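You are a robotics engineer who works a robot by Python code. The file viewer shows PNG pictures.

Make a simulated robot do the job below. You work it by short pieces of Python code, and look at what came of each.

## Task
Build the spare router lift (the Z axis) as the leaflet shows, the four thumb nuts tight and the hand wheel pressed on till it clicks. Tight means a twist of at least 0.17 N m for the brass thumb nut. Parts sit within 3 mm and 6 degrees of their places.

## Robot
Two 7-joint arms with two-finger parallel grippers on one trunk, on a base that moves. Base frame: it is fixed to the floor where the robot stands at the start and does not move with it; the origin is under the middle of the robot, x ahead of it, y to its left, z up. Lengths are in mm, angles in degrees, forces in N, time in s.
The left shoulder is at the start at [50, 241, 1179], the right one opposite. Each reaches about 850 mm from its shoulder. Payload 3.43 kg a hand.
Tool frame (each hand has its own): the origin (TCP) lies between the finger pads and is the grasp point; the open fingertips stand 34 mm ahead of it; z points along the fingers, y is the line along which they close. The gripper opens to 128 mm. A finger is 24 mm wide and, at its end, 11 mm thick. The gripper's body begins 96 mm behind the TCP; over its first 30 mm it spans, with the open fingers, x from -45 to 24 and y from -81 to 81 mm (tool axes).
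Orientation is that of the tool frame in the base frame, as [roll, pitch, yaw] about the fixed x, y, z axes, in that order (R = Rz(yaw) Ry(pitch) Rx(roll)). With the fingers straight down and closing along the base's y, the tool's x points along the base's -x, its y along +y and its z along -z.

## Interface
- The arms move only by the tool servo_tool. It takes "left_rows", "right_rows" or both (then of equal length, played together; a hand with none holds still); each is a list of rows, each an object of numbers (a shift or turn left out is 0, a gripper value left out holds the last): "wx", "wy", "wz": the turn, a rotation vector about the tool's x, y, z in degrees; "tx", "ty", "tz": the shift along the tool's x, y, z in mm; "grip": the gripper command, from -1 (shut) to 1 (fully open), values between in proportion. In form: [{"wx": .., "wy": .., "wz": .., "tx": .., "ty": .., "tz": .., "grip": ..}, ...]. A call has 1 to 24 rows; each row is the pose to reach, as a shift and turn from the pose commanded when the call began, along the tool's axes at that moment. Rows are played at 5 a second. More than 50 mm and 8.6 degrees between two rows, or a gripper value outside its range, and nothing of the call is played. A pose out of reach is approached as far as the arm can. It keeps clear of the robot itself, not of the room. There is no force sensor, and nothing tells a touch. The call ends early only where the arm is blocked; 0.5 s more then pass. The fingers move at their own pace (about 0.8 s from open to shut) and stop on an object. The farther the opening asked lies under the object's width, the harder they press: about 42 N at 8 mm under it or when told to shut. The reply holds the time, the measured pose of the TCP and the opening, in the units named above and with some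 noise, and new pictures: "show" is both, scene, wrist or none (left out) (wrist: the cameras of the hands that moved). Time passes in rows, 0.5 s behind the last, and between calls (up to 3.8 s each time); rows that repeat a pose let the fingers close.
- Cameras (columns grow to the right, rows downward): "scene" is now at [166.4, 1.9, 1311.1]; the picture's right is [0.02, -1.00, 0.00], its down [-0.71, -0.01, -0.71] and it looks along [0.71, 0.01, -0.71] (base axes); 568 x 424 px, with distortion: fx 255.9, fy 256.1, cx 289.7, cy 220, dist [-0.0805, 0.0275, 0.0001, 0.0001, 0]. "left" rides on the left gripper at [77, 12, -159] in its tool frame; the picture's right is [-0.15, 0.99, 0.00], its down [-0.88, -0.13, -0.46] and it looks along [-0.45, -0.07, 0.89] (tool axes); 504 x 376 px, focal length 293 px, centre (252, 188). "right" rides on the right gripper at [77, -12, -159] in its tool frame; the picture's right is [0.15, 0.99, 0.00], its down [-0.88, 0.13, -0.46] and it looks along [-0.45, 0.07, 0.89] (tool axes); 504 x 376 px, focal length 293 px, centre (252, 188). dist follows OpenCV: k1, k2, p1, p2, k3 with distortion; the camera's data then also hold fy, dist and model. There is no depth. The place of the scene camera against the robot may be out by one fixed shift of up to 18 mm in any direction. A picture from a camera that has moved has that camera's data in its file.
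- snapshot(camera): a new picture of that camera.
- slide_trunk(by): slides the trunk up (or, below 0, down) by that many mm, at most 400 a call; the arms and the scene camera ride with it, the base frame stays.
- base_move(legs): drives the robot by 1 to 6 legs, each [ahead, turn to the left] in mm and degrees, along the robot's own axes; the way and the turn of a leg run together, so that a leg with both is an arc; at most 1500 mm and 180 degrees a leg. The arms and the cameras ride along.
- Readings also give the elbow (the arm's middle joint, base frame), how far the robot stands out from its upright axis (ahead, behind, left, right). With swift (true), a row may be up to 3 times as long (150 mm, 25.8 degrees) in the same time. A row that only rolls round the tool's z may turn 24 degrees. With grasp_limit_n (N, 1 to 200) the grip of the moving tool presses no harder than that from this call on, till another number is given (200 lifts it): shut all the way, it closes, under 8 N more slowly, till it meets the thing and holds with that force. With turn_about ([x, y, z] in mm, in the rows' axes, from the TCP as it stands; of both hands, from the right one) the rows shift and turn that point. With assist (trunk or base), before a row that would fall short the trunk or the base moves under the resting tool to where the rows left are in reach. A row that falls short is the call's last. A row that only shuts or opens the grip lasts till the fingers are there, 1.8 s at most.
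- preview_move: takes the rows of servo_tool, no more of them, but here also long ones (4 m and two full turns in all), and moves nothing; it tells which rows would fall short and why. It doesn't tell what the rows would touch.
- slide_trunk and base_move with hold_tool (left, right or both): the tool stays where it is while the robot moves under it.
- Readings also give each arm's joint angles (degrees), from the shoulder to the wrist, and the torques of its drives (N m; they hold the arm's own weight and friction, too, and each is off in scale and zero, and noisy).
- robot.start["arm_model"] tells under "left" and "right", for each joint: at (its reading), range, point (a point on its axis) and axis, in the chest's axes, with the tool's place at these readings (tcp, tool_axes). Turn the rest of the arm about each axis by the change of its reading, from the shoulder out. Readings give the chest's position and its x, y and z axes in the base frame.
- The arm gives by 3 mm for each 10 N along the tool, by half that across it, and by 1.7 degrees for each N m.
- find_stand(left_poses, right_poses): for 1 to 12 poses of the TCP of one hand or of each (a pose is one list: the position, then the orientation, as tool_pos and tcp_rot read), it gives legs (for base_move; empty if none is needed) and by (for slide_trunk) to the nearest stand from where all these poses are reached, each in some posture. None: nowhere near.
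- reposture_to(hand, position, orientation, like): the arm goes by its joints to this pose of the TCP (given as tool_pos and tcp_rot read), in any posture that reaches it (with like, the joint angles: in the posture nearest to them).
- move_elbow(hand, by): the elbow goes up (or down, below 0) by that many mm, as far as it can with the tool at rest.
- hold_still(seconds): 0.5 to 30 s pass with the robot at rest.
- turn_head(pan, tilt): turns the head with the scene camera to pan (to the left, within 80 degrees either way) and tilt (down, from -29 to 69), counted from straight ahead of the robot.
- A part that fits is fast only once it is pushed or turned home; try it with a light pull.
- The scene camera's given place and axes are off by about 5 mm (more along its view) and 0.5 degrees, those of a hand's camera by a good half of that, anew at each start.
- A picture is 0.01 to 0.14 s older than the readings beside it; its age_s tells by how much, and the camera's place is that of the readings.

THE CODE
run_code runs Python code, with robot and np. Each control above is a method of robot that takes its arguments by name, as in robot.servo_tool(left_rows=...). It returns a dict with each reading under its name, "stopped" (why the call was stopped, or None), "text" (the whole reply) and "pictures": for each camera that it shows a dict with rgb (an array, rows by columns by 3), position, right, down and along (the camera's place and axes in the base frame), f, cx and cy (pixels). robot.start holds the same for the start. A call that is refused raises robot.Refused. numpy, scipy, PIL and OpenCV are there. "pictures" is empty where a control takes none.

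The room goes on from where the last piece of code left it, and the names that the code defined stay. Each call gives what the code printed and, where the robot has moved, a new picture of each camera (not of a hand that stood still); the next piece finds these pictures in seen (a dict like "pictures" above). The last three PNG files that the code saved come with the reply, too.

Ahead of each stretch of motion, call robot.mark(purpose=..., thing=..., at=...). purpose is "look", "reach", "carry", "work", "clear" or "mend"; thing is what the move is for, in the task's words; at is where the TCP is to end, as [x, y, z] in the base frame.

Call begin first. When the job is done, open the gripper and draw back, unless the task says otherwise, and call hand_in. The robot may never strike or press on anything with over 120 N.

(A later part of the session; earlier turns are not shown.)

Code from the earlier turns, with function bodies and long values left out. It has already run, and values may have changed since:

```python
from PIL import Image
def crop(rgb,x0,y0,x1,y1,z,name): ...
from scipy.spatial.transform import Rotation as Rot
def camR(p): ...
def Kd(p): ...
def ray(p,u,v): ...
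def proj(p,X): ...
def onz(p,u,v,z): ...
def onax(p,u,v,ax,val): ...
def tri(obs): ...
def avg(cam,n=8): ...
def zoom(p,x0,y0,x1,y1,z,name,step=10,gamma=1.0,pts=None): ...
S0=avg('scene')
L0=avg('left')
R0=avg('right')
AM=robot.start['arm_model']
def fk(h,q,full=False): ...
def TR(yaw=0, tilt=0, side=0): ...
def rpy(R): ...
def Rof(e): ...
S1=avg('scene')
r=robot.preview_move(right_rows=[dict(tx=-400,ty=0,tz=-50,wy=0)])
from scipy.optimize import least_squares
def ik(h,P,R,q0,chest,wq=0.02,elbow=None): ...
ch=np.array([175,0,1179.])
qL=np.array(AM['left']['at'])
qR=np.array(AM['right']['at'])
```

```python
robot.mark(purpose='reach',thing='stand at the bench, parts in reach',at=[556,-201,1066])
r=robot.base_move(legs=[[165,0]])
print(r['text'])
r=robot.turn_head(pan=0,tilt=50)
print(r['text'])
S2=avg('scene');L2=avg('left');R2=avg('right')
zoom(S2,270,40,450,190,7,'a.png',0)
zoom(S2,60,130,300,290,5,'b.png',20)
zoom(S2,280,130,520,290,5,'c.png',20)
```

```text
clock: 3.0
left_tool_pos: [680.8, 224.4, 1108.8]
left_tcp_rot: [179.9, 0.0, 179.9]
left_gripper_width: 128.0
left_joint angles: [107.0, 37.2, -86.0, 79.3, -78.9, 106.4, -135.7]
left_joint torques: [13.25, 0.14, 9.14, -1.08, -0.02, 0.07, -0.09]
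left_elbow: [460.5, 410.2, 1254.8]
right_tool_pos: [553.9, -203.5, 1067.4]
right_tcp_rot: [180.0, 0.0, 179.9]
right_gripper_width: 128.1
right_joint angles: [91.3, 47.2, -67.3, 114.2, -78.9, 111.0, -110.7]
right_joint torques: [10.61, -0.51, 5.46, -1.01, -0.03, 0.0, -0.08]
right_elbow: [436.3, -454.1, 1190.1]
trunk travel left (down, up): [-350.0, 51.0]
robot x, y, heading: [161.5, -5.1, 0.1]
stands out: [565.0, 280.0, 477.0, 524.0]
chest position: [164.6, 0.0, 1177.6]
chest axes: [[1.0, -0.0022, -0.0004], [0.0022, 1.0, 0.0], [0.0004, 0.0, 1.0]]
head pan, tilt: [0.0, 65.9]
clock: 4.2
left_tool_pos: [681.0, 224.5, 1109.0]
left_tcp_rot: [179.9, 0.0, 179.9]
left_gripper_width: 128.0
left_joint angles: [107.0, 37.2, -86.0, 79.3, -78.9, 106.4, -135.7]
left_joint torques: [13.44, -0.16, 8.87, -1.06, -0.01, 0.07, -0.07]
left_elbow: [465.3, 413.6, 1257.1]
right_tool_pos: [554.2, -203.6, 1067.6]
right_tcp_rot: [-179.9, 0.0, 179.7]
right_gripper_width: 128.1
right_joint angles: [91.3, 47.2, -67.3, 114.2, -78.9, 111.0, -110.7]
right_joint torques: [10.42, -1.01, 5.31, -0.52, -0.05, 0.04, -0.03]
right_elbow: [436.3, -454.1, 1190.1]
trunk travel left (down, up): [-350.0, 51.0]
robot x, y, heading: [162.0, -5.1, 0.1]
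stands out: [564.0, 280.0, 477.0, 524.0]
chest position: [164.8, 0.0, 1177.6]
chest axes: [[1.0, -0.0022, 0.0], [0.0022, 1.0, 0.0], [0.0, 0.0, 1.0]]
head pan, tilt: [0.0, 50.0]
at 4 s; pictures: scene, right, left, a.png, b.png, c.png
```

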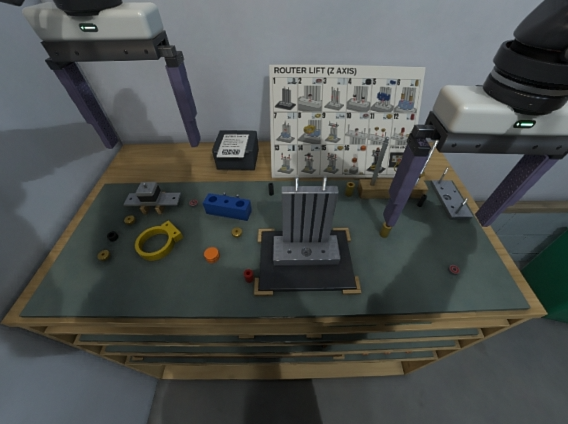

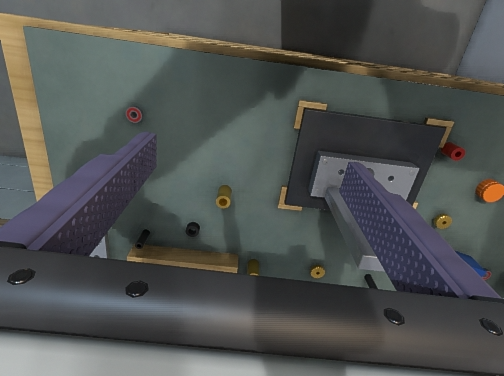

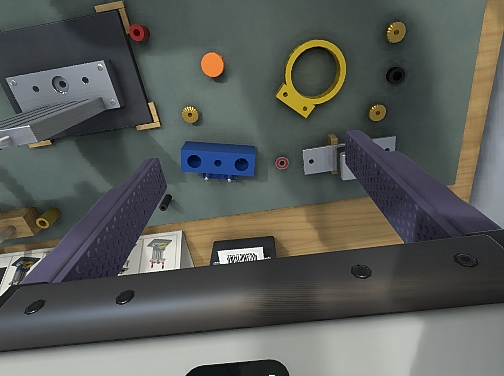

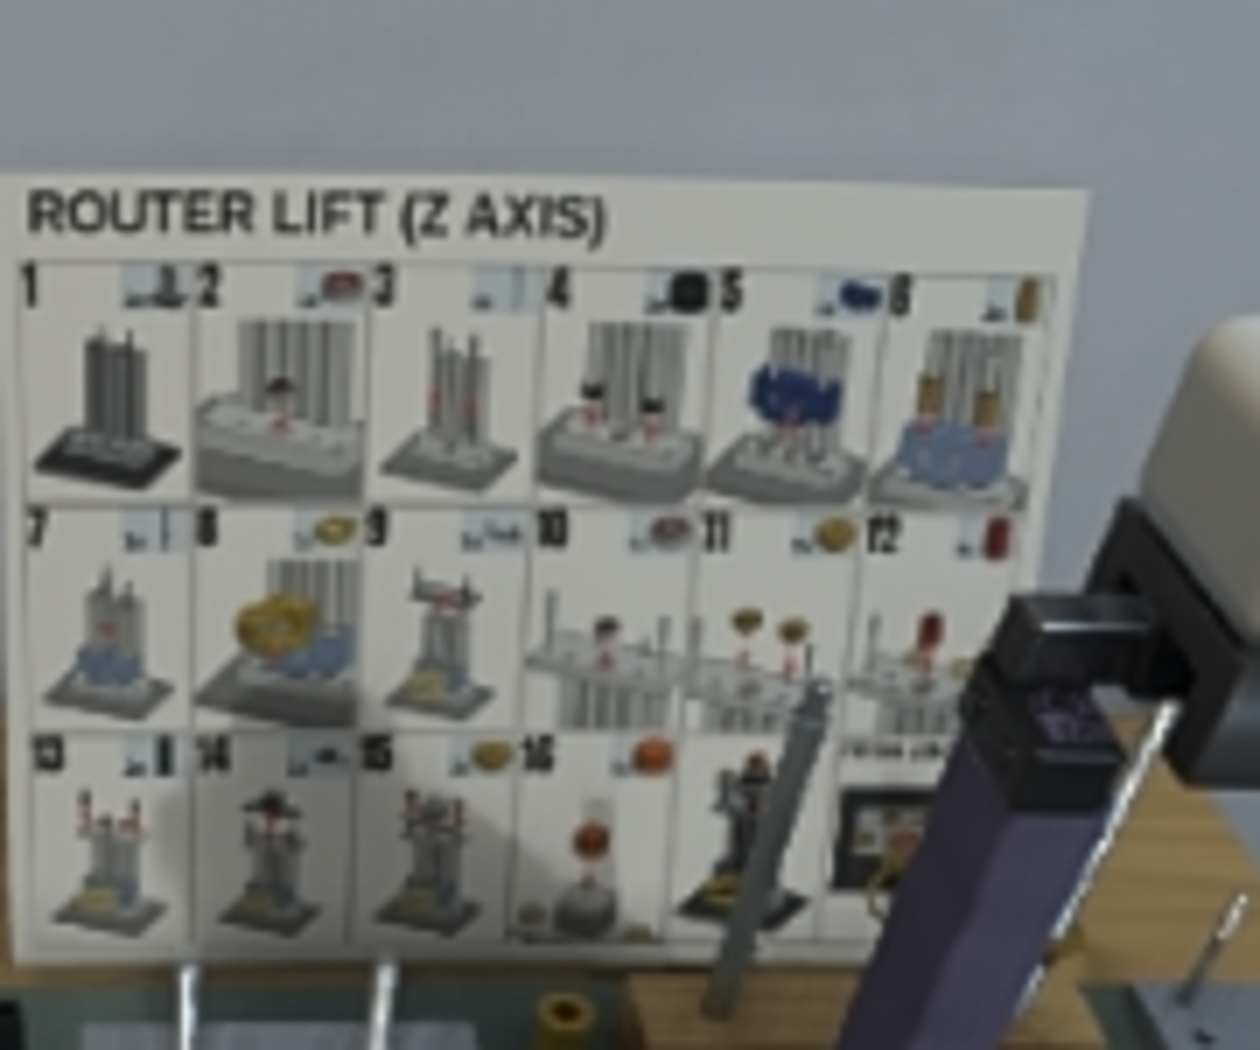

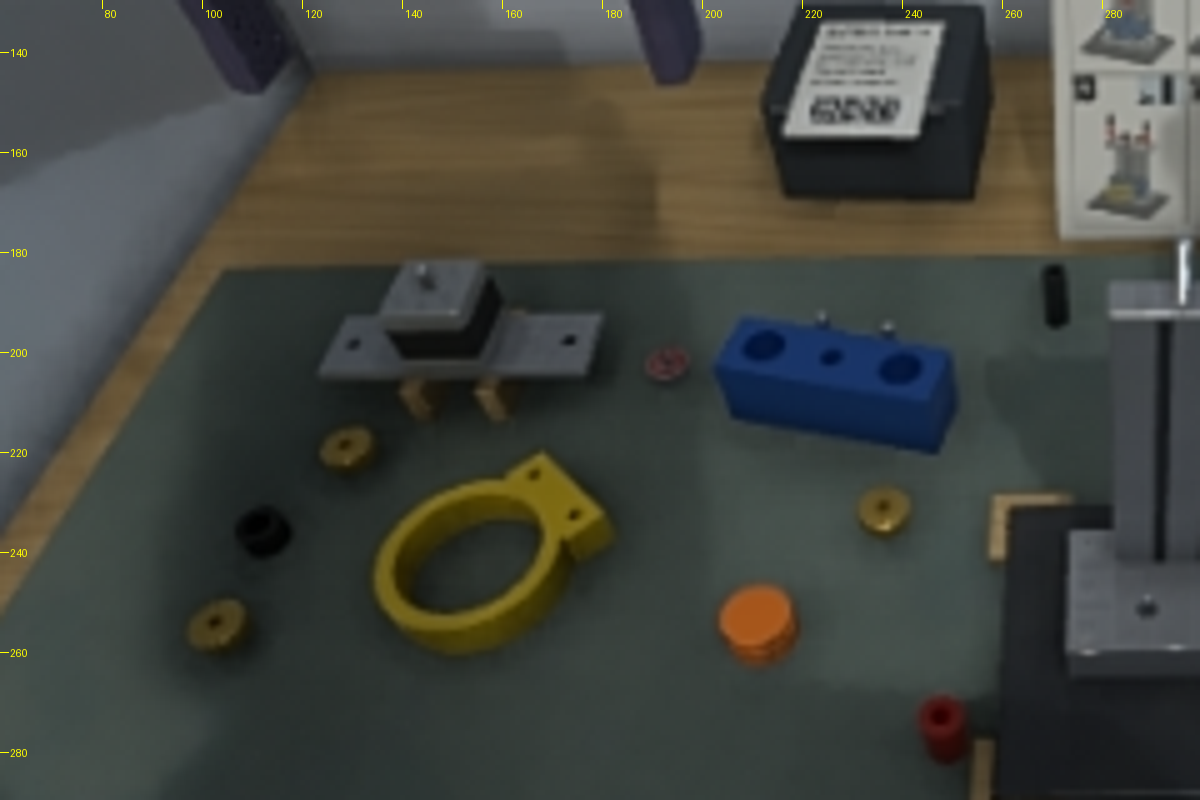

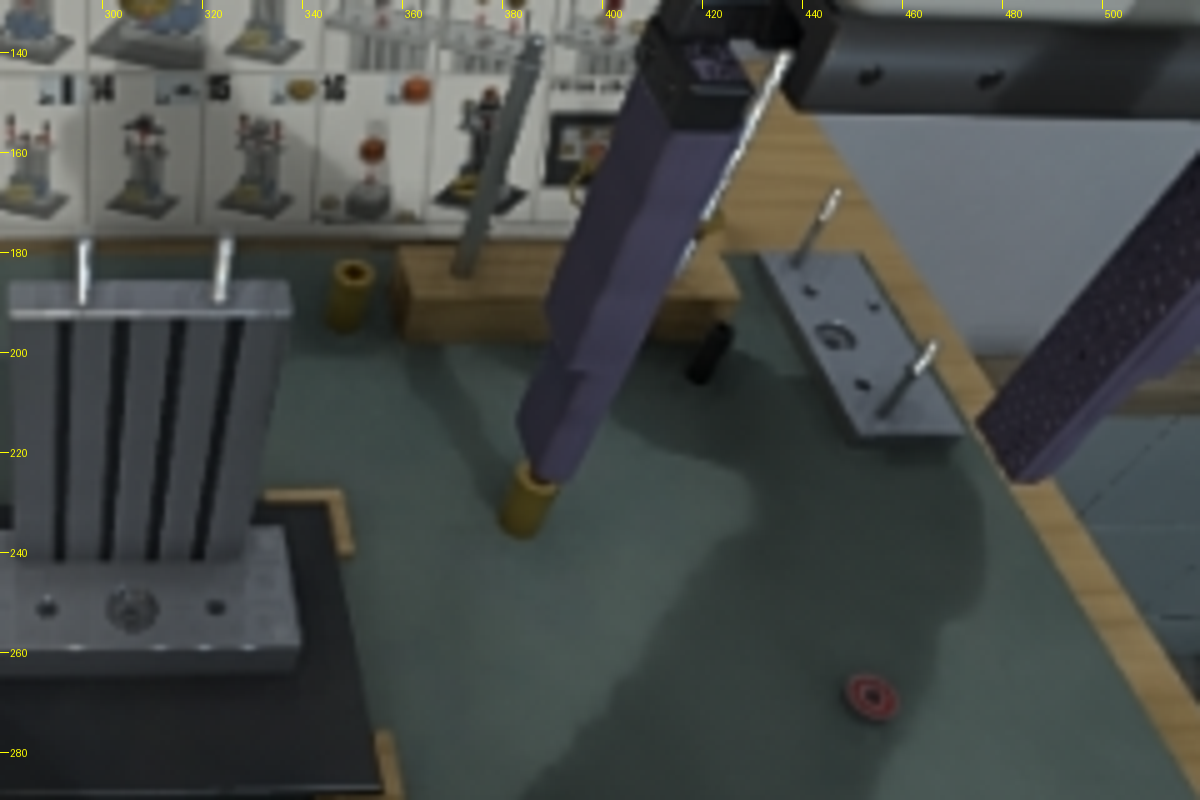

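```python
for h,(a,b) in dict(left=(L0,L2),right=(R0,R2)).items():
    for p,rr in [(a,robot.start),(b,r)]:
        Rt=Rof(rr[h+'_tcp_rot']);P=np.array(rr[h+'_tool_pos'])
        print(h,p['position'],P,rr[h+'_tcp_rot'],Rt.T@(p['position']-P));print(np.array2string(camR(p)@Rt,precision=4))
print([ (q['position'],q['age_s']) for q in R2['all']])
zoom(L2,0,0,200,160,7,'a.png',10)
zoom(L2,170,10,420,200,5.5,'b.png',10)
zoom(R2,100,90,504,300,3.5,'c.png',20)
```

```text
left [ 439.9  239.1 1268. ] [ 517.3  227.  1108.4] [179.9, 0.0, 180.0] [  77.4    12.38 -159.58]
[[-0.1473  0.9891  0.0022]
 [-0.8811 -0.1303 -0.4548]
 [-0.4495 -0.0689  0.8907]]
left [ 605.   237.2 1266.1] [ 681.   224.5 1109. ] [179.9, 0.0, 179.9] [  76.02   12.84 -157.08]
[[-0.146   0.9893  0.0014]
 [-0.8808 -0.1293 -0.4556]
 [-0.4505 -0.0677  0.8903]]
right [ 312.7 -214.2 1225. ] [ 391.5 -201.3 1065.8] [180.0, 0.0, -180.0] [  78.8  -12.9 -159.2]
[[ 0.1461  0.9893 -0.0002]
 [-0.8807  0.1299 -0.4555]
 [-0.4506  0.0667  0.8903]]
right [ 477.5 -215.2 1226.2] [ 554.2 -203.6 1067.6] [-179.9, 0.0, 179.7] [  76.64  -12.28 -158.58]
[[ 0.1487  0.9888 -0.0017]
 [-0.8807  0.1316 -0.455 ]
 [-0.4498  0.0692  0.8905]]
[(array([ 477.5, -215.2, 1226.2]), 0.049), (array([ 477.5, -215.2, 1226.2]), 0.049), (array([ 477.5, -215.2, 1226.2]), 0.049), (array([ 477.5, -215.2, 1226.2]), 0.049), (array([ 477.5, -215.2, 1226.2]), 0.049), (array([ 477.5, -215.2, 1226.2]), 0.049), (array([ 477.5, -215.2, 1226.2]), 0.049), (array([ 477.5, -215.2, 1226.2]), 0.049)]
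at 4 s; pictures: a.png, b.png, c.png
```

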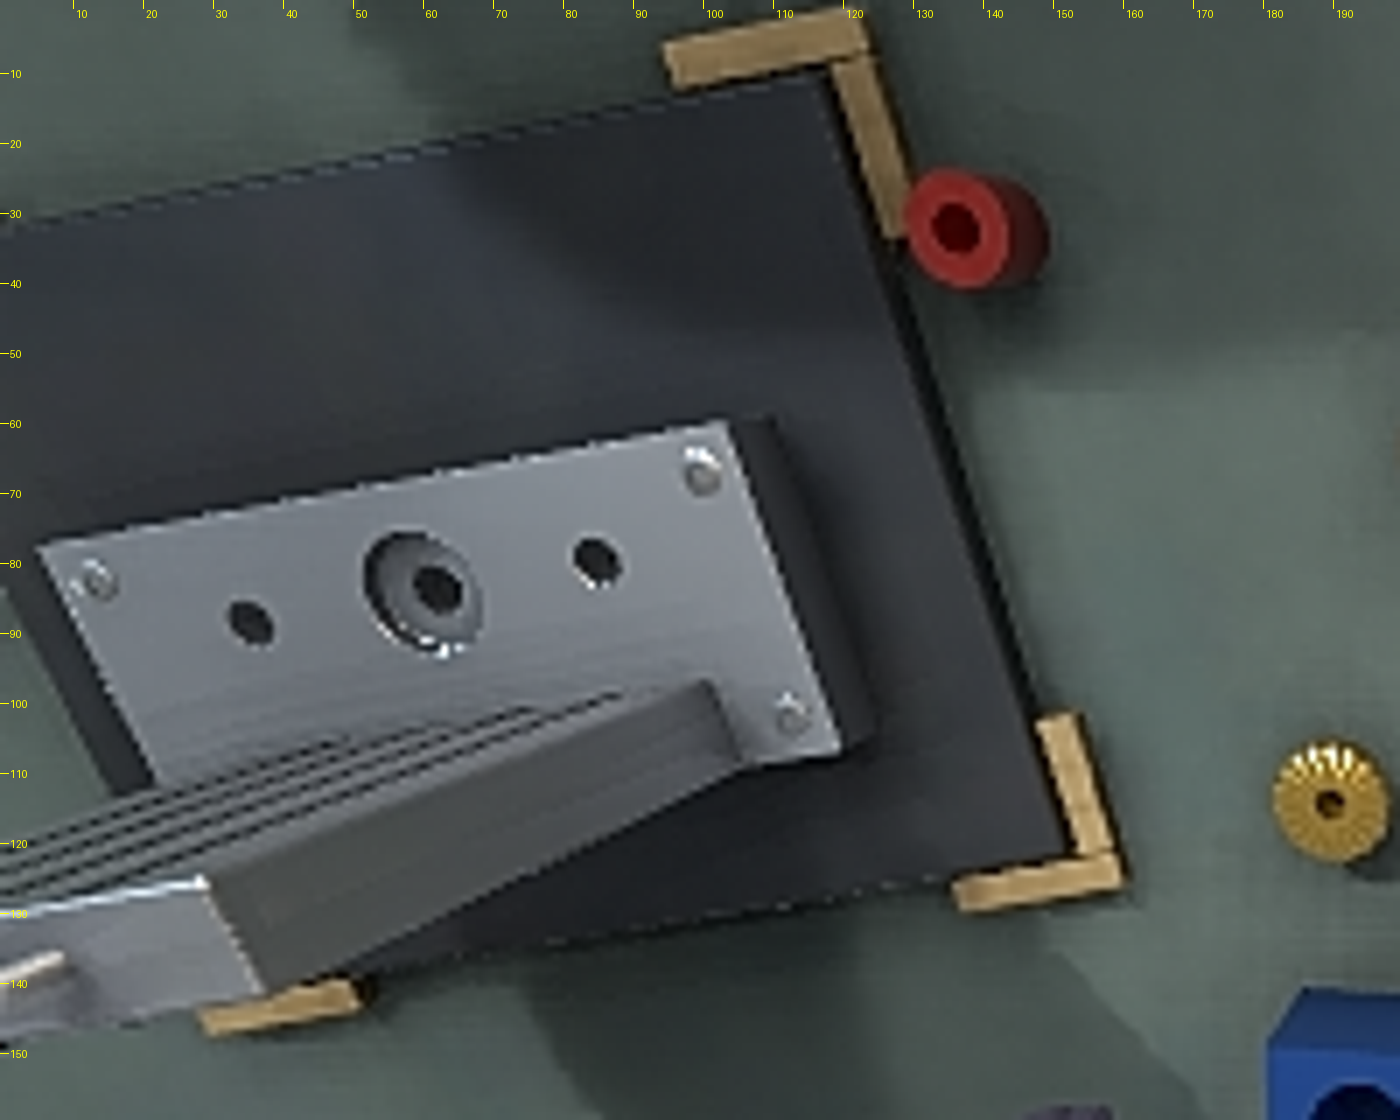

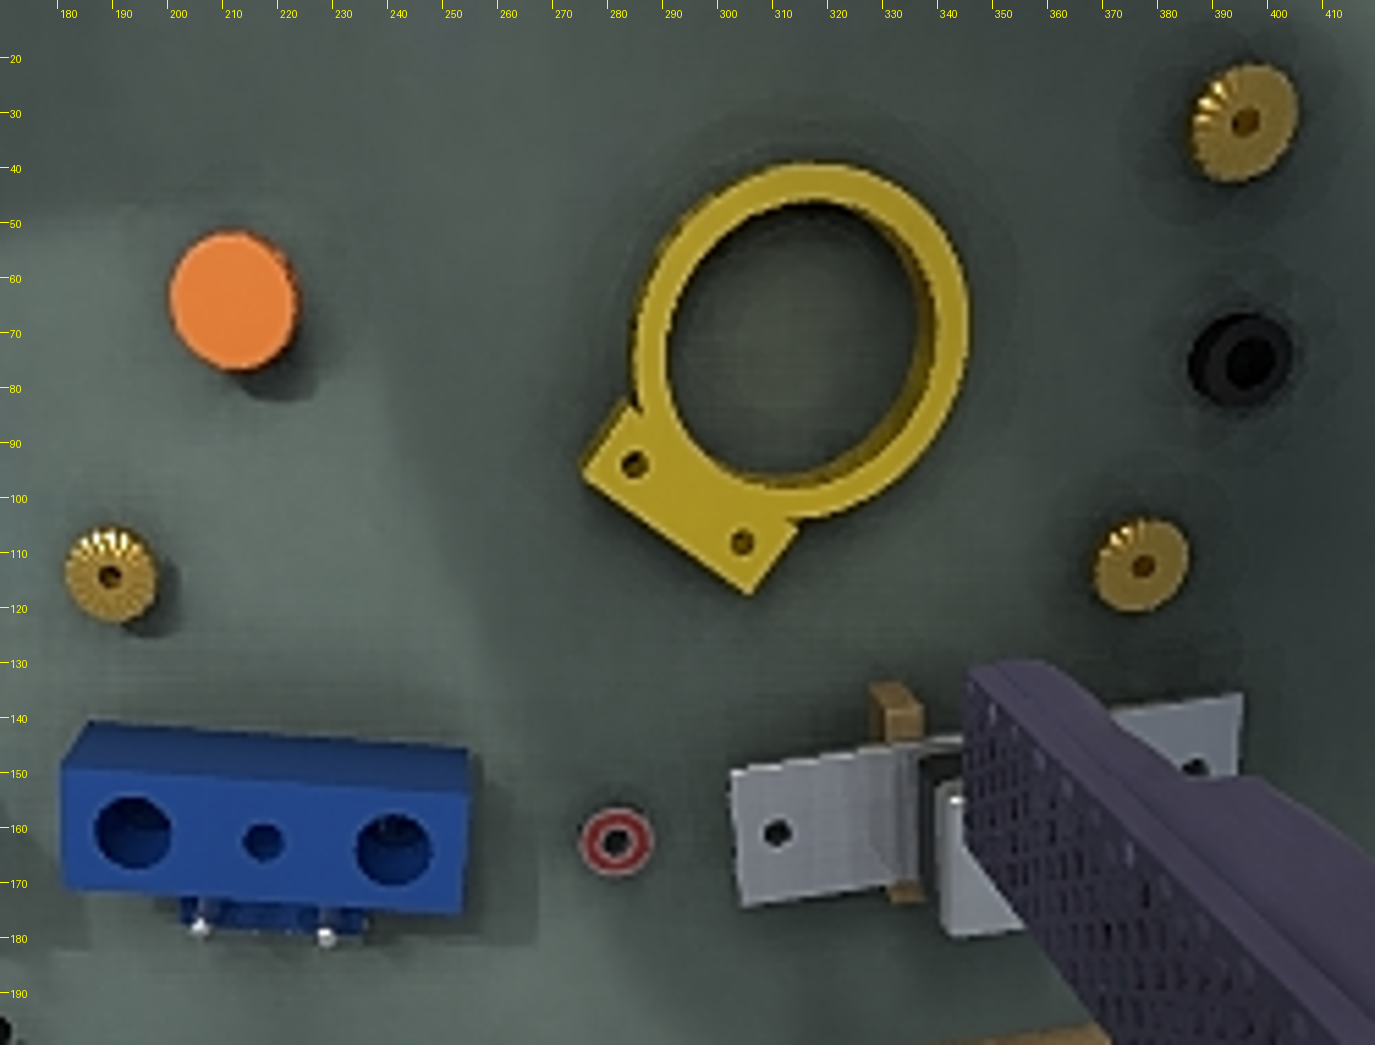

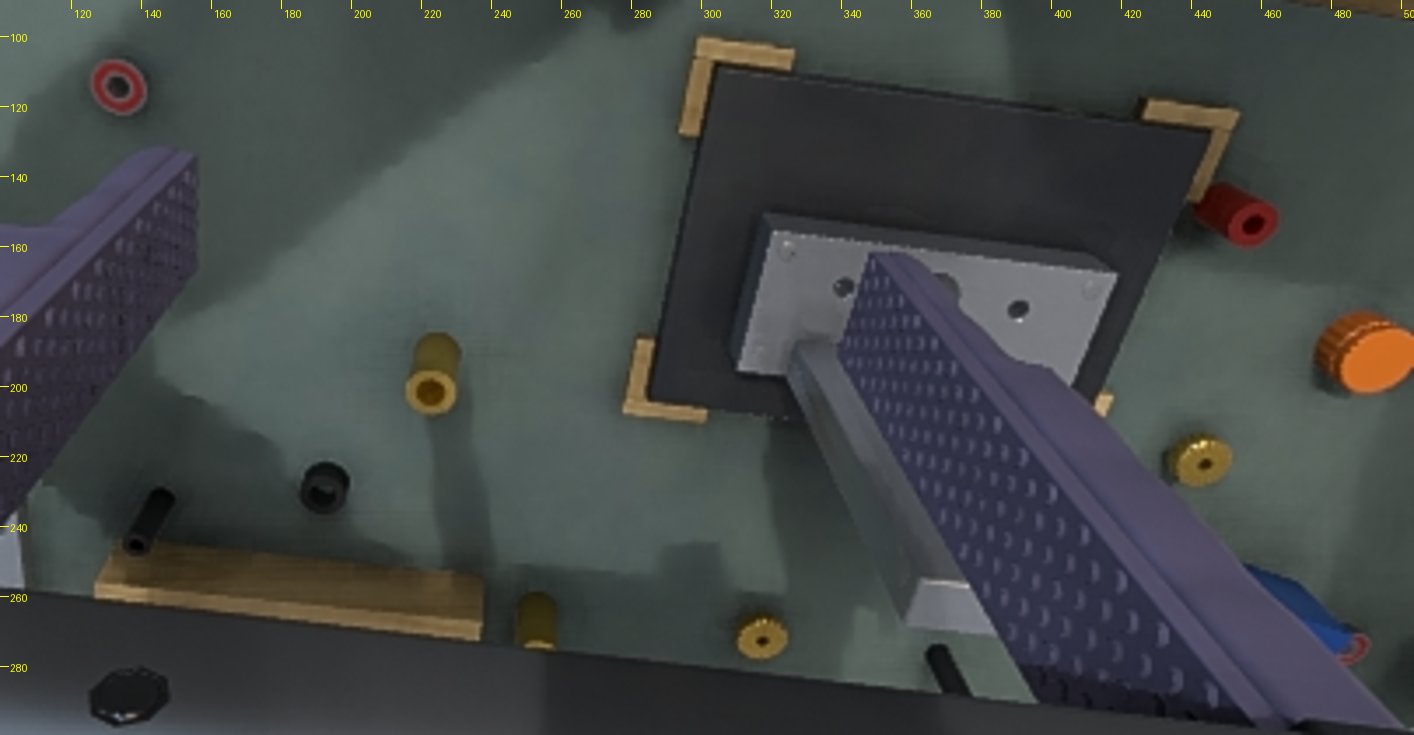

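```python
# nominal hand camera mounts (tool frame)
def mount(h):
    s=1 if h=='left' else -1
    al=np.array([-0.4500,-0.0675*s,0.8905]);al/=np.linalg.norm(al)
    ri=np.array([-0.1472*s,0.9891,0.0]);ri-=al*(ri@al);ri/=np.linalg.norm(ri)
    return np.array([77.,12.*s,-159.]),np.array([ri,np.cross(al,ri),al])
MN={h:mount(h) for h in ['left','right']}
print(MN)
def toolcam(h,M=None):
    c,Rc=(M or MN)[h]
    return dict(position=c,right=Rc[0],down=Rc[1],along=Rc[2],f=292.8,cx=252.,cy=188.)
ims=[]
for h,p in [('left',L2),('right',R2)]:
    tc=toolcam(h)
    for sgn in (-1,1):
        pts=[[x,sgn*64,z] for x in (-12,12) for z in (34,24,14,4,-6)]+[[12,sgn*75,34],[-12,sgn*75,34]]
        uv=proj(tc,pts);print(h,sgn,uv[0],uv[5],uv[10])
        c=uv[5]
        ims.append(zoom(p,c[0]-35,c[1]-12,c[0]+35,c[1]+58,9,None,10,gamma=.8,pts=uv))
def sheet(ims,cols,name):
    w=max(i.width for i in ims);hh=max(i.height for i in ims);rows=(len(ims)+cols-1)//cols
    S=Image.new('RGB',(w*cols,hh*rows))
    for k,i in enumerate(ims): S.paste(i,((k%cols)*w,(k//cols)*hh))
    S.save(name)
sheet(ims,2,'a.png')
```

```text
{'left': (array([  77.,   12., -159.]), array([[-0.15,  0.99,  0.  ],
       [-0.88, -0.13, -0.46],
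       [-0.45, -0.07,  0.89]])), 'right': (array([  77.,  -12., -159.]), array([[ 0.15,  0.99, -0.  ],
       [-0.88,  0.13, -0.46],
       [-0.45,  0.07,  0.89]]))}
left -1 [168.42 188.72] [159.02 158.74] [143.96 160.89]
left 1 [342.82 165.17] [342.54 132.6 ] [359.07 130.25]
right -1 [161.18 165.17] [161.46 132.6 ] [144.93 130.25]
right 1 [335.58 188.72] [344.98 158.74] [360.04 160.89]
at 4 s; pictures: a.png
```

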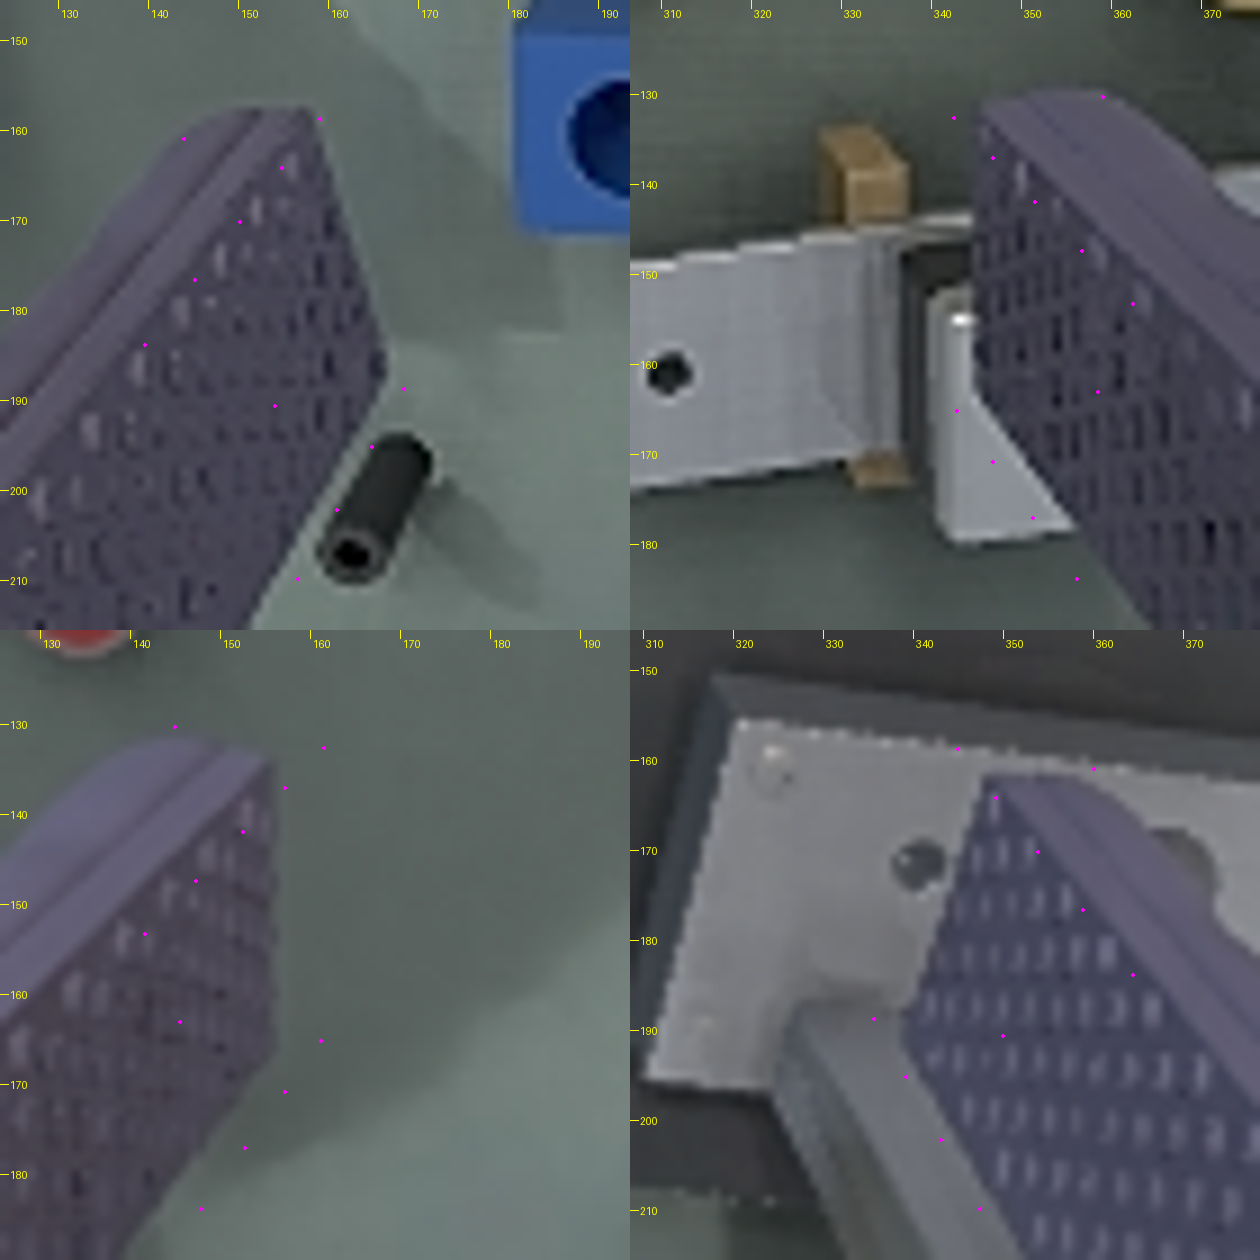

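```python
from scipy.ndimage import map_coordinates, gaussian_filter
def fproj(p,X):
    if 'dist' in p: return np.atleast_2d(proj(p,X))
    c=(np.atleast_2d(X)-p['position'])@camR(p).T
    return c[:,:2]/c[:,2:]*p['f']+[p['cx'],p['cy']]
def edges(p,X,T,search=2.5,w=None,thr=4,along=0.6):
    img=p['rgb'].astype(float)
    uv=fproj(p,X);t=fproj(p,X+0.05*T)-uv;t/=np.linalg.norm(t,axis=1)[:,None]
    n=np.c_[t[:,1],-t[:,0]]
    s=np.arange(-search-1,search+1.01,0.125)
    prof=0
    for a in (-along,0,along):
        q=uv[:,None]+n[:,None]*s[None,:,None]+a*t[:,None]
        prof=prof+np.stack([map_coordinates(img[...,c],[q[...,1],q[...,0]],order=1,mode='nearest') for c in range(3)],-1)/3
    g=prof[:,8:]-prof[:,:-8];sg=s[4:-4]
    g=np.linalg.norm(g,axis=2)/1.73 if w is None else np.maximum(g@np.array(w,float),0)
    g=gaussian_filter(g,(0,2))
    off=np.zeros(len(X));st=np.zeros(len(X))
    for i in range(len(X)):
        gi=g[i]*np.exp(-0.5*(sg/(1.5*search))**2)
        k=int(np.argmax(gi))
        if k<2 or k>len(sg)-3: continue
        while 1<k<len(sg)-2 and (g[i,k+1]>g[i,k] or g[i,k-1]>g[i,k]): k+=1 if g[i,k+1]>g[i,k] else -1
        a=k;b=k
        while a>0 and g[i,a-1]>0.6*g[i,k] and g[i,a-1]<=g[i,a]:a-=1
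        while b<len(sg)-1 and g[i,b+1]>0.6*g[i,k] and g[i,b+1]<=g[i,b]:b+=1
        ww=g[i,a:b+1]-0.6*g[i,k]+1e-9
        off[i]=(ww*sg[a:b+1]).sum()/ww.sum();st[i]=g[i,k]
    H,W=img.shape[:2]
    ok=(st>thr)&(uv[:,0]>2)&(uv[:,0]<W-3)&(uv[:,1]>2)&(uv[:,1]<H-3)
    return uv+n*off[:,None],n,ok
def circ(c,r,a0=0,a1=360,n=None,R=None):
    n=n or max(8,int((a1-a0)/360*48))
    a=np.radians(np.linspace(a0,a1,n,endpoint=(a1-a0)<360))
    X=np.c_[np.cos(a),np.sin(a),0*a]*r;T=np.c_[-np.sin(a),np.cos(a),0*a]
    if R is not None: X=X@R.T;T=T@R.T
    return X+np.array(c,float),T
def seg(a,b,n=12,m=0.0):
    a=np.array(a,float);b=np.array(b,float);s=np.linspace(m,1-m,n)[:,None]
    return a+(b-a)*s,np.tile((b-a)/np.linalg.norm(b-a),(n,1))
def cat(*L): return np.vstack([l[0] for l in L]),np.vstack([l[1] for l in L])
def fitmodel(items,x0,sig=None,searches=(3,2,1.2),thr=4):
    # items: list of (pic or function x->pic, function x->(X,T), weights)
    x=np.array(x0,float);x0=x.copy()
    sig=np.full(len(x),20.) if sig is None else np.array(sig,float)
    gp=lambda p,x:p(x) if callable(p) else p
    for se in searches:
        E=[edges(gp(it[0],x),*it[1](x),search=se,w=it[2] if len(it)>2 else None,thr=thr) for it in items]
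        def f(x):
            o=[(((fproj(gp(it[0],x),it[1](x)[0])-e)*n).sum(1))[ok]/0.3 for it,(e,n,ok) in zip(items,E)]
            return np.concatenate(o)
        def g(x):
            r_=f(x); r_=np.sign(r_)*np.sqrt(2*np.log1p(r_**2/2))
            return np.concatenate([r_,(x-x0)/sig])
        s=least_squares(g,x,x_scale=np.minimum(sig,1));x=s.x
    res=f(x)*0.3
    sd=np.sqrt(np.diag(np.linalg.inv(s.jac.T@s.jac)))
    return x,dict(mad=round(float(np.median(np.abs(res))),2) if len(res) else -1,n=len(res),sd=sd,E=E)
def fitcirc(p,c,r,a0=0,a1=360,sr=1.0,searches=(2.5,1.5,1),w=None,thr=4):
    c=np.array(c,float)
    x,i=fitmodel([(p,lambda x:circ([x[0],x[1],c[2]],x[2],a0,a1),w)],[c[0],c[1],r],[20,20,sr],searches,thr)
    return np.array([x[0],x[1],c[2]]),x[2],i
def show(p,curves,name=None,z=None,m=8,gamma=.8,E=None,size=600):
    uv=np.vstack([fproj(p,c[0] if isinstance(c,tuple) else c) for c in curves])
    lo=uv.min(0)-m;hi=uv.max(0)+m
    z=z or size/max(hi-lo)
    return zoom(p,lo[0],lo[1],hi[0],hi[1],z,name,10 if z>4 else 20,gamma,uv)
def mcam(h,x,rgb=None):
    c,Rc=MN[h];Rc=Rc@Rot.from_rotvec(np.radians(x[3:6])).as_matrix().T
    return dict(position=c+x[:3],right=Rc[0],down=Rc[1],along=Rc[2],f=292.8,cx=252.,cy=188.,rgb=rgb)
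def fingers(w,zmin=-45):
    L=[]
    for s in (-1,1):
        y=s*w/2
        L+=[seg([-12,y,34],[12,y,34],10,.1),seg([-12,y,32],[-12,y,zmin],20),seg([12,y,32],[12,y,zmin],20),seg([12,y+s*.8,34],[12,y+s*4,34],4)]
    return cat(*L)
ims=[];MX={}
for h,ps,x0 in [('left',[L0,L2],[1,-0.8,2.5,0,0,0]),('right',[R0,R2],[-3,0,6,0,0,0])]:
    # start from the corner points
    cs={'left':[(158.2,157.5),(166.7,186.5),(345,131),(344.6,163)],'right':[(156,134),(156.3,166.5),(347.8,161.6),(338.6,191)]}[h]
    P3=np.array([[12,-64,34],[-12,-64,34],[12,64,34],[-12,64,34.]])
    s=least_squares(lambda x:np.r_[(fproj(mcam(h,x),P3)-cs).ravel()/.4,x[:3]/4,x[3:]/.3],np.zeros(6));print(h,s.x,s.fun[:8]*.4)
    items=[((lambda x,p=p:mcam(h,x,p['rgb'])),lambda x:fingers(128+x[6])) for p in ps]
    x,i=fitmodel(items,np.r_[s.x,0],[4,4,4,.3,.3,.3,2],(2,1.5,1));print(x,i['mad'],i['n'],i['sd'])
    MX[h]=x
    ims.append(show(mcam(h,x,ps[1]['rgb']),[fingers(128+x[6])],z=3.8))
sheet(ims,1,'a.png')
```

```text
left [-1.75 -0.84  2.82 -0.01 -0.16 -0.14] [-0.37 -0.78  0.69  0.76 -0.37 -0.55  0.09  0.65]
[ 0.52 -1.23 -3.12 -0.19 -0.15 -0.23  4.18] 0.13 207 [0.21 0.2  0.41 0.04 0.05 0.05 0.25]
right [-1.38  1.13  8.73  0.05 -0.14 -0.01] [ 0.32 -0.61  0.02  0.76  0.2  -0.88 -0.58  0.79]
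[-0.9  -0.04  3.19 -0.12  0.25 -0.18  4.09] 0.09 208 [0.18 0.2  0.37 0.04 0.05 0.05 0.23]
at 4 s; pictures: a.png
```

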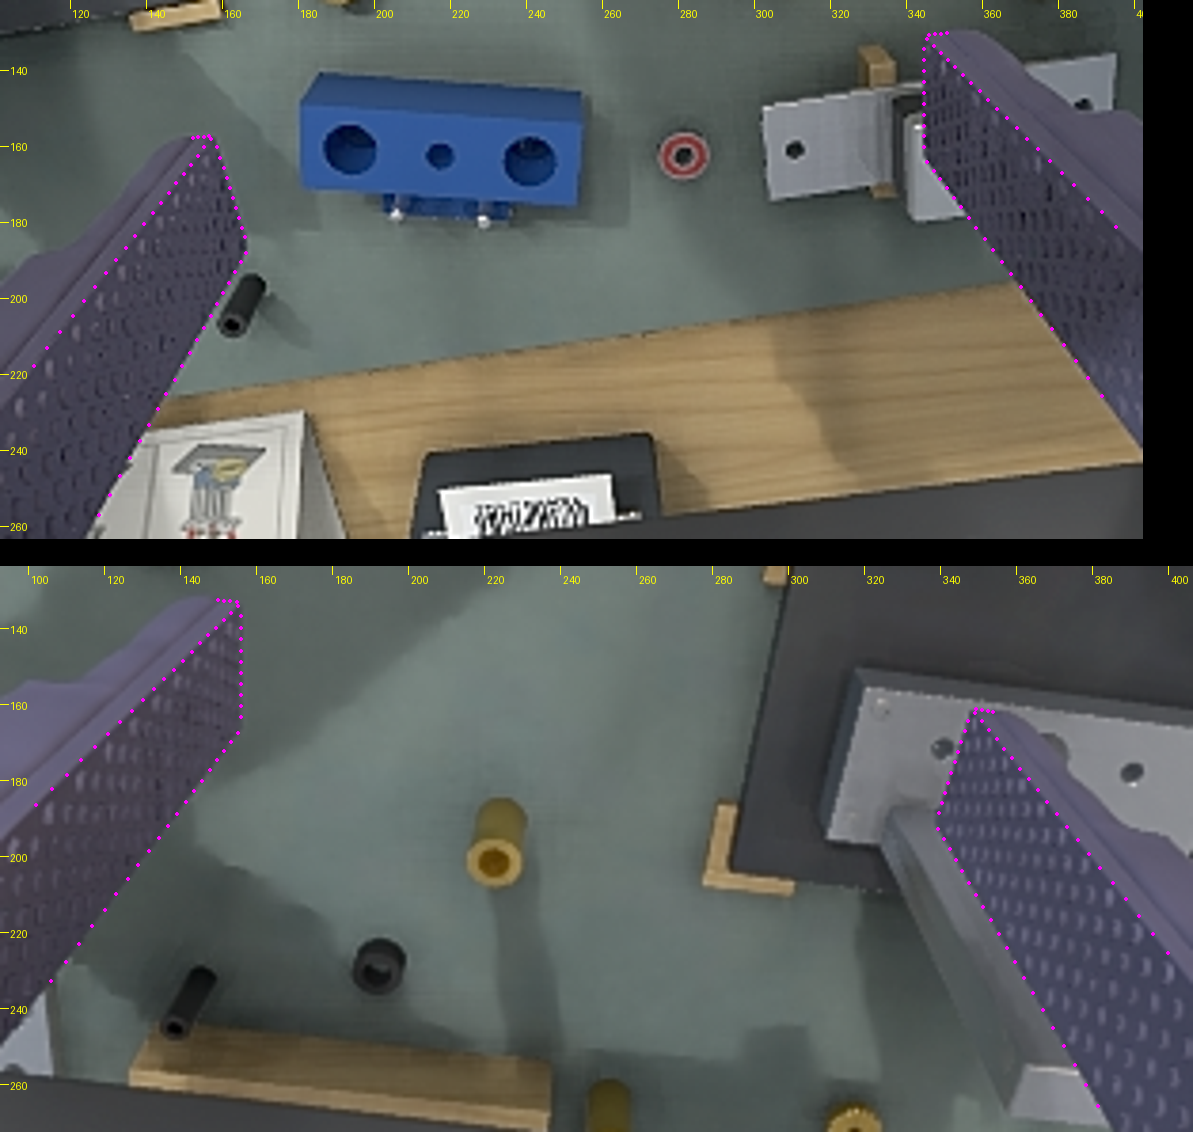

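```python
def toolpose(h,p):
    c,Rc=MN[h];U,_,Vt=np.linalg.svd(camR(p).T@Rc);R=U@Vt
    return p['position']-R@c,R
def wcam(h,P,R,rgb=None):
    m=mcam(h,MX[h]);Rc=camR(m)@R.T
    return dict(position=P+R@m['position'],right=Rc[0],down=Rc[1],along=Rc[2],f=292.8,cx=252.,cy=188.,rgb=rgb,P=np.array(P),R=R,h=h)
def corr(h,p,rd=None):
    P,R=toolpose(h,p)
    if rd is not None:
        P=(P+np.array(rd[h+'_tool_pos']))/2
        R=Rot.from_matrix([R,Rof(rd[h+'_tcp_rot'])]).mean([2,1]).as_matrix()
    return wcam(h,P,R,p['rgb'])
def shifted(p,d):
    q=dict(p);q['position']=p['position']+d[:3]
    if len(d)>3:
        dR=Rot.from_rotvec(np.radians(d[3:6])).as_matrix()
        for k in('right','down','along'):q[k]=dR@p[k]
        if 'P' in p: q['R']=dR@p['R'];q['P']=q['position']+dR@(p['P']-p['position'])
    elif 'P' in p: q['P']=p['P']+d[:3]
    return q
PIC=dict(L0=corr('left',L0,robot.start),L2=corr('left',L2,r),R0=corr('right',R0,robot.start),R2=corr('right',R2,r),S0=S0,S2=S2)
# name: radius, rough z, {pic:(u,v)}
LM={'hL':(4.3,845,dict(L2=(84.8,79.6),R0=(354,266),R2=(390,177.4),S0=(293.7,221.5),S2=(289,250.7))),
'hR':(4.3,845,dict(L0=(82,192),L2=(35.5,88),R0=(311,261.7),R2=(340.3,171),S0=(321.7,221.7),S2=(322.6,250.7))),
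'pk':(11.3,845,dict(L2=(60,84),R0=(332.5,264),S0=(307.6,221.5),S2=(305.8,250.7))),
'coup':(10,840,dict(L0=(169,150.5),L2=(135.7,31.7),R2=(457,153),S0=(259,237),S2=(247,272.3))),
'wheel':(16,826,dict(L0=(231.4,171.7),L2=(211.6,63.6),R2=(490.5,192),S0=(228.6,223.5),S2=(210.6,252.6))),
'nutA':(11,818,dict(L0=(211,207),L2=(189.2,113.8),R2=(443.5,221.3),S0=(249.7,208.3),S2=(236,230.7))),
'bearR':(11,815,dict(R0=(135.4,215),R2=(133,114),S0=(433.6,239.5),S2=(453.7,268.3))),
'bearL':(11,815,dict(L0=(288.7,242),L2=(281.2,162),S0=(212.6,187.6),S2=(192.5,201.7))),
'bush1':(10,845,dict(L0=(12.8,238.6),R2=(222.3,201),S0=(376.6,204))),
'cbL':(10.3,845,dict(L0=(254.6,248.4),L2=(240.8,163.4),S2=(211.8,198),S0=(230.2,183))),
'cbR':(10.3,845,dict(L0=(214.3,246),L2=(193.3,160.2),S2=(239.4,202.7),S0=(253,186.6))),
}
OB=[];ims=[]
for n,(rad,z,d) in LM.items():
    for k,(u,v) in d.items():
        p=PIC[k];c,rr,i=fitcirc(p,onz(p,u,v,z),rad,sr=.5,searches=(1.2,1,.8))
        uv=fproj(p,c)[0];OB.append((n,k,uv));print(n,k,uv-(u,v),round(rr,2),i['mad'],c)
        ims.append(show(p,[circ(c,rr,n=16)],m=4,size=150))
sheet(ims,8,'a.png')
```

```text
hL L2 [ 0.03 -0.02] 4.1 0.09 [621.9   3.6 845. ]
hL R0 [0.07 0.88] 3.83 0.05 [623.83   6.83 845.  ]
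hL R2 [0.47 0.51] 4.06 0.05 [622.74   6.48 845.  ]
hL S0 [0.1  0.51] 3.92 0.04 [623.51   0.5  845.  ]
hL S2 [-0.06  0.8 ] 3.75 0.11 [622.67   0.12 845.  ]
hR L0 [0.61 0.77] 3.93 0.08 [624.34 -68.87 845.  ]
hR L2 [-0.09  0.52] 4.11 0.05 [623.16 -68.72 845.  ]
hR R0 [0.74 0.7 ] 3.76 0.09 [624.84 -65.56 845.  ]
hR R2 [0.22 0.58] 4.1 0.11 [623.56 -66.74 845.  ]
hR S0 [0.26 0.51] 3.63 0.03 [624.2  -71.37 845.  ]
hR S2 [0.14 0.41] 3.67 0.04 [623.34 -71.73 845.  ]
pk L2 [0.04 0.12] 11.29 0.09 [622.59 -32.48 845.  ]
pk R0 [0.51 0.65] 11.17 0.11 [624.32 -29.37 845.  ]
pk S0 [0.22 0.43] 10.8 0.14 [624.5  -35.29 845.  ]
pk S2 [0.19 0.81] 11.2 0.13 [622.54 -36.05 845.  ]
coup L0 [0.48 0.68] 9.59 0.12 [576.45  90.14 840.  ]
coup L2 [0.49 0.56] 9.54 0.06 [576.6  89.8 840. ]
coup R2 [0.56 0.73] 9.35 0.06 [575.72  88.38 840.  ]
coup S0 [0.15 0.69] 9.0 0.1 [573.32  84.35 840.  ]
coup S2 [0.77 0.61] 9.17 0.04 [574.64  83.47 840.  ]
wheel L0 [0.27 0.96] 15.66 0.07 [632.45 177.33 826.  ]
wheel L2 [0.25 0.96] 15.71 0.09 [629.47 176.91 826.  ]
wheel R2 [ 1.41 -0.01] 16.37 0.36 [630.18 180.27 826.  ]
wheel S0 [-0.38 -0.38] 15.6 0.1 [634.57 174.49 826.  ]
wheel S2 [-0.01 -0.03] 15.5 0.05 [632.1  173.88 826.  ]
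nutA L0 [0.24 0.63] 12.46 0.08 [698.42 127.85 818.  ]
nutA L2 [0.47 0.69] 12.25 0.09 [694.52 127.54 818.  ]
nutA R2 [0.  0.6] 12.5 0.12 [696.95 137.58 818.  ]
nutA S0 [-0.26  0.19] 11.98 0.15 [701.48 127.42 818.  ]
nutA S2 [0.28 0.42] 12.09 0.13 [698.13 126.3  818.  ]
bearR R0 [0.71 0.02] 10.71 0.16 [ 594.77 -361.27  815.  ]
bearR R2 [1.02 0.6 ] 10.47 0.22 [ 593.26 -362.41  815.  ]
bearR S0 [0.21 0.51] 11.06 0.12 [ 594.58 -363.85  815.  ]
bearR S2 [0.02 0.43] 10.79 0.17 [ 593.58 -363.55  815.  ]
bearL L0 [0.52 0.04] 10.72 0.17 [798.03 260.26 815.  ]
bearL L2 [ 0.54 -0.03] 10.3 0.19 [794.57 260.   815.  ]
bearL S0 [ 0.17 -0.04] 10.69 0.21 [800.27 257.77 815.  ]
bearL S2 [0.21 0.59] 11.27 0.2 [797.66 257.64 815.  ]
bush1 L0 [-0.25 -0.33] 8.54 0.31 [ 693.8  -229.56  845.  ]
bush1 R2 [0.32 0.64] 10.61 0.08 [ 696.  -226.1  845. ]
bush1 S0 [-0.09  0.81] 8.39 0.14 [ 694.38 -227.23  845.  ]
cbL L0 [0.33 0.67] 10.77 0.07 [781.2  195.27 845.  ]
cbL L2 [0.28 0.86] 10.84 0.07 [776.56 194.96 845.  ]
cbL S2 [0.57 0.72] 10.5 0.05 [780.76 193.98 845.  ]
cbL S0 [-0.22 -0.04] 10.25 0.06 [784.97 194.85 845.  ]
cbR L0 [0.25 0.73] 10.87 0.05 [765.14 123.27 845.  ]
cbR L2 [0.47 0.88] 10.83 0.05 [760.52 122.93 845.  ]
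cbR S2 [0.2 0.6] 10.56 0.03 [764.27 122.42 845.  ]
cbR S0 [-0.14 -0.19] 10.37 0.07 [768.92 123.17 845.  ]
at 4 s; pictures: a.png
```

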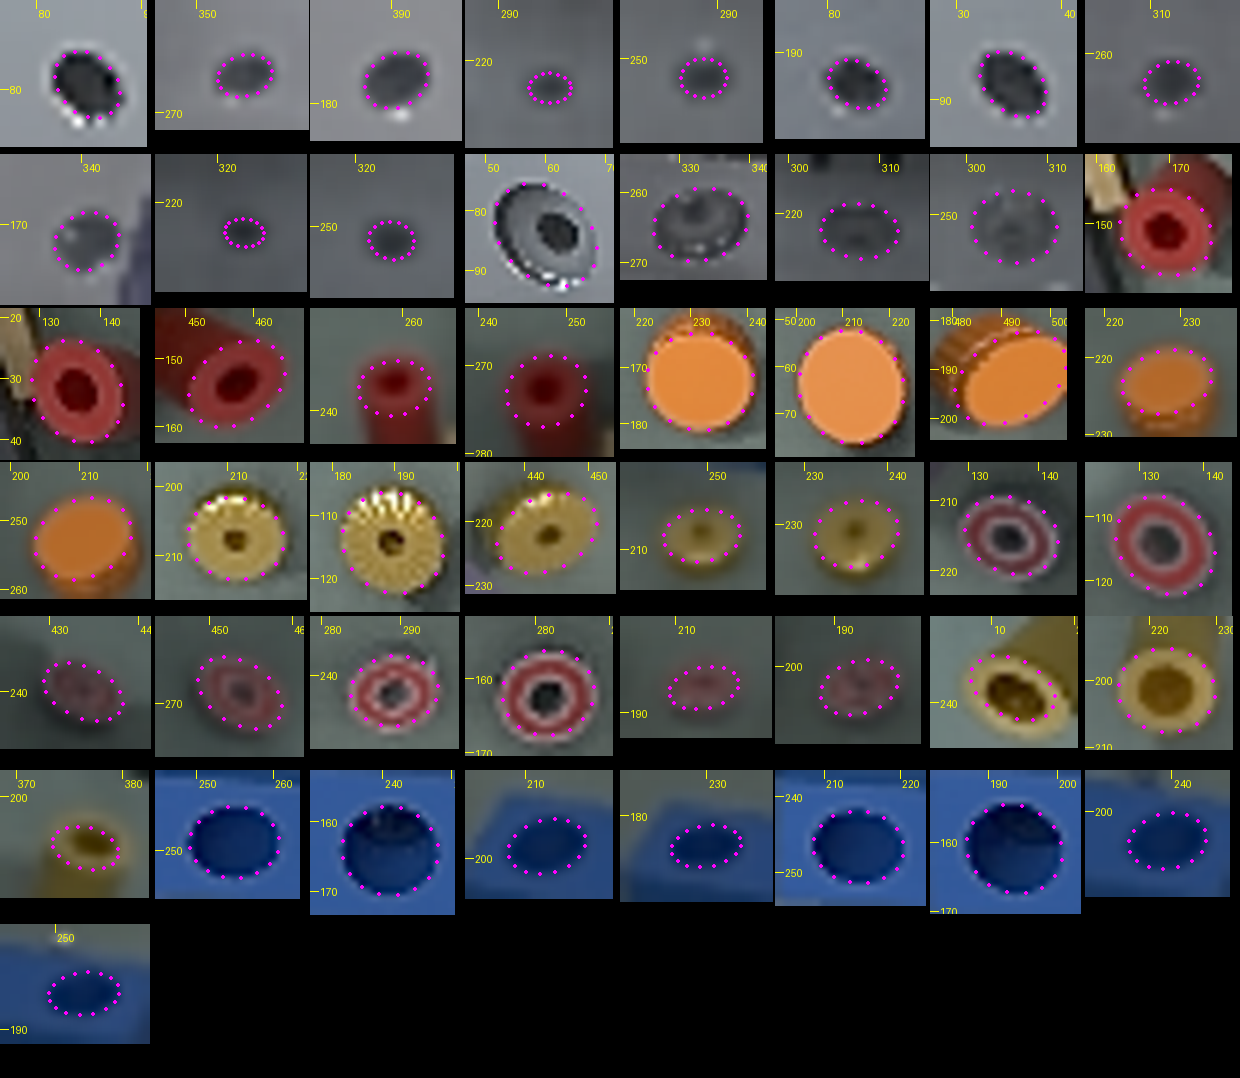

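```python
bad={('wheel','R2'),('bush1','L0'),('nutA','R2')}
ob=[o for o in OB if (o[0],o[1]) not in bad]
names=list(LM);pk=list(PIC)
X0=np.array([tri([(PIC[k],*uv) for n2,k,uv in ob if n2==n])[0] for n in names])
def unpack(x):
    X=x[:3*len(names)].reshape(-1,3);d=x[3*len(names):].reshape(-1,6);return X,d
def f(x):
    X,d=unpack(x);cams={}
    for j,k in enumerate(pk):
        cams[k]=shifted(PIC[k],d[j]+(d[-1] if k[0]=='S' else 0))
    e=[(fproj(cams[k],X[names.index(n)])[0]-uv)/(0.15 if n[0] in 'hpc' else .3) for n,k,uv in ob]
    pr=[d[:-1,:3].ravel()/.7,d[:-1,3:].ravel()/.1,d[-1,:3]/8,d[-1,3:]/.5]
    return np.concatenate(e+pr)
s=least_squares(f,np.r_[X0.ravel(),np.zeros(6*len(pk)+6)],loss='soft_l1')
X,d=unpack(s.x);print(d);sd=np.sqrt(np.diag(np.linalg.inv(s.jac.T@s.jac)))
for j,n in enumerate(names):print(n,X[j],sd[3*j:3*j+3])
print(np.abs(s.fun[:2*len(ob)]).mean())
PC={k:shifted(PIC[k],d[j]+(d[-1] if k[0]=='S' else 0)) for j,k in enumerate(pk)}
SD=d[-1]+d[pk.index('S2')]
W={n:X[j] for j,n in enumerate(names)}
print('col top corner',tri([(PC['L2'],28,124.5),(PC['S2'],281.3,192.3),(PC['S0'],288.7,167)]))
print('col top corner R',tri([(PC['R2'],362,254.5),(PC['S2'],337.3,192),(PC['S0'],333,167)]))
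print('col bot corner',onz(PC['L2'],100.5,96.3,W['hL'][2]),onz(PC['L2'],105.5,108.3,W['hL'][2]))
print('block',[onz(PC['L2'],u,v,W['hL'][2]) for u,v in [(4.7,77.3),(103,59.5),(119.3,106.3)]])
print('blue bottom',tri([(PC['L2'],185.7,140.3),(PC['L0'],206.3,224.3),(PC['S2'],247,219.5)]))
```

```text
[[-0.18 -0.3  -0.14 -0.02  0.02 -0.01]
 [-0.05  0.17  0.5  -0.03  0.   -0.03]
 [-0.04 -0.29  0.07  0.   -0.   -0.05]
 [ 0.28  0.39 -0.46 -0.01 -0.03  0.02]
 [-0.12 -0.13  0.08  0.    0.02 -0.01]
 [ 0.13  0.17 -0.04 -0.   -0.01  0.01]
 [ 1.16  5.01  6.45 -0.03  0.37 -0.05]]
hL [621.73   4.79 847.97] [0.68 0.65 1.1 ]
hR [622.82 -67.35 847.59] [0.7  0.67 1.12]
pk [622.31 -31.23 847.7 ] [0.7  0.66 1.12]
coup [576.28  89.32 838.81] [0.63 0.64 1.15]
wheel [629.04 177.7  832.71] [0.77 0.72 1.54]
nutA [692.61 129.62 827.17] [0.95 0.74 1.62]
bearR [ 593.12 -361.05  817.08] [1.27 1.32 2.37]
bearL [791.46 259.44 822.7 ] [1.63 0.92 2.39]
bush1 [ 697.47 -225.68  842.92] [1.8  0.92 2.58]
cbL [772.6  195.76 855.07] [1.18 0.73 1.68]
cbR [756.98 125.37 854.88] [1.01 0.69 1.44]
0.25883301066279274
col top corner (array([645.85,  17.91, 998.19]), [array([-0.1,  0.4]), array([-0.1,  0.5]), array([-0. , -0.2])])
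col top corner R (array([648.27, -80.27, 997.26]), [array([0.2, 0.5]), array([0.1, 0.1]), array([-0. ,  0.1])])
col bot corner [645.76  17.59 847.97] [662.57  18.36 847.97]
block [array([ 603.13, -101.16,  847.97]), array([601.23,  38.67, 847.97]), array([662.73,  38.71, 847.97])]
blue bottom (array([734.18, 110.32, 817.22]), [array([-0.3,  0.2]), array([0. , 0.8]), array([-0.3,  0.7])])
at 4 s; pictures: none, as the robot has not moved
```

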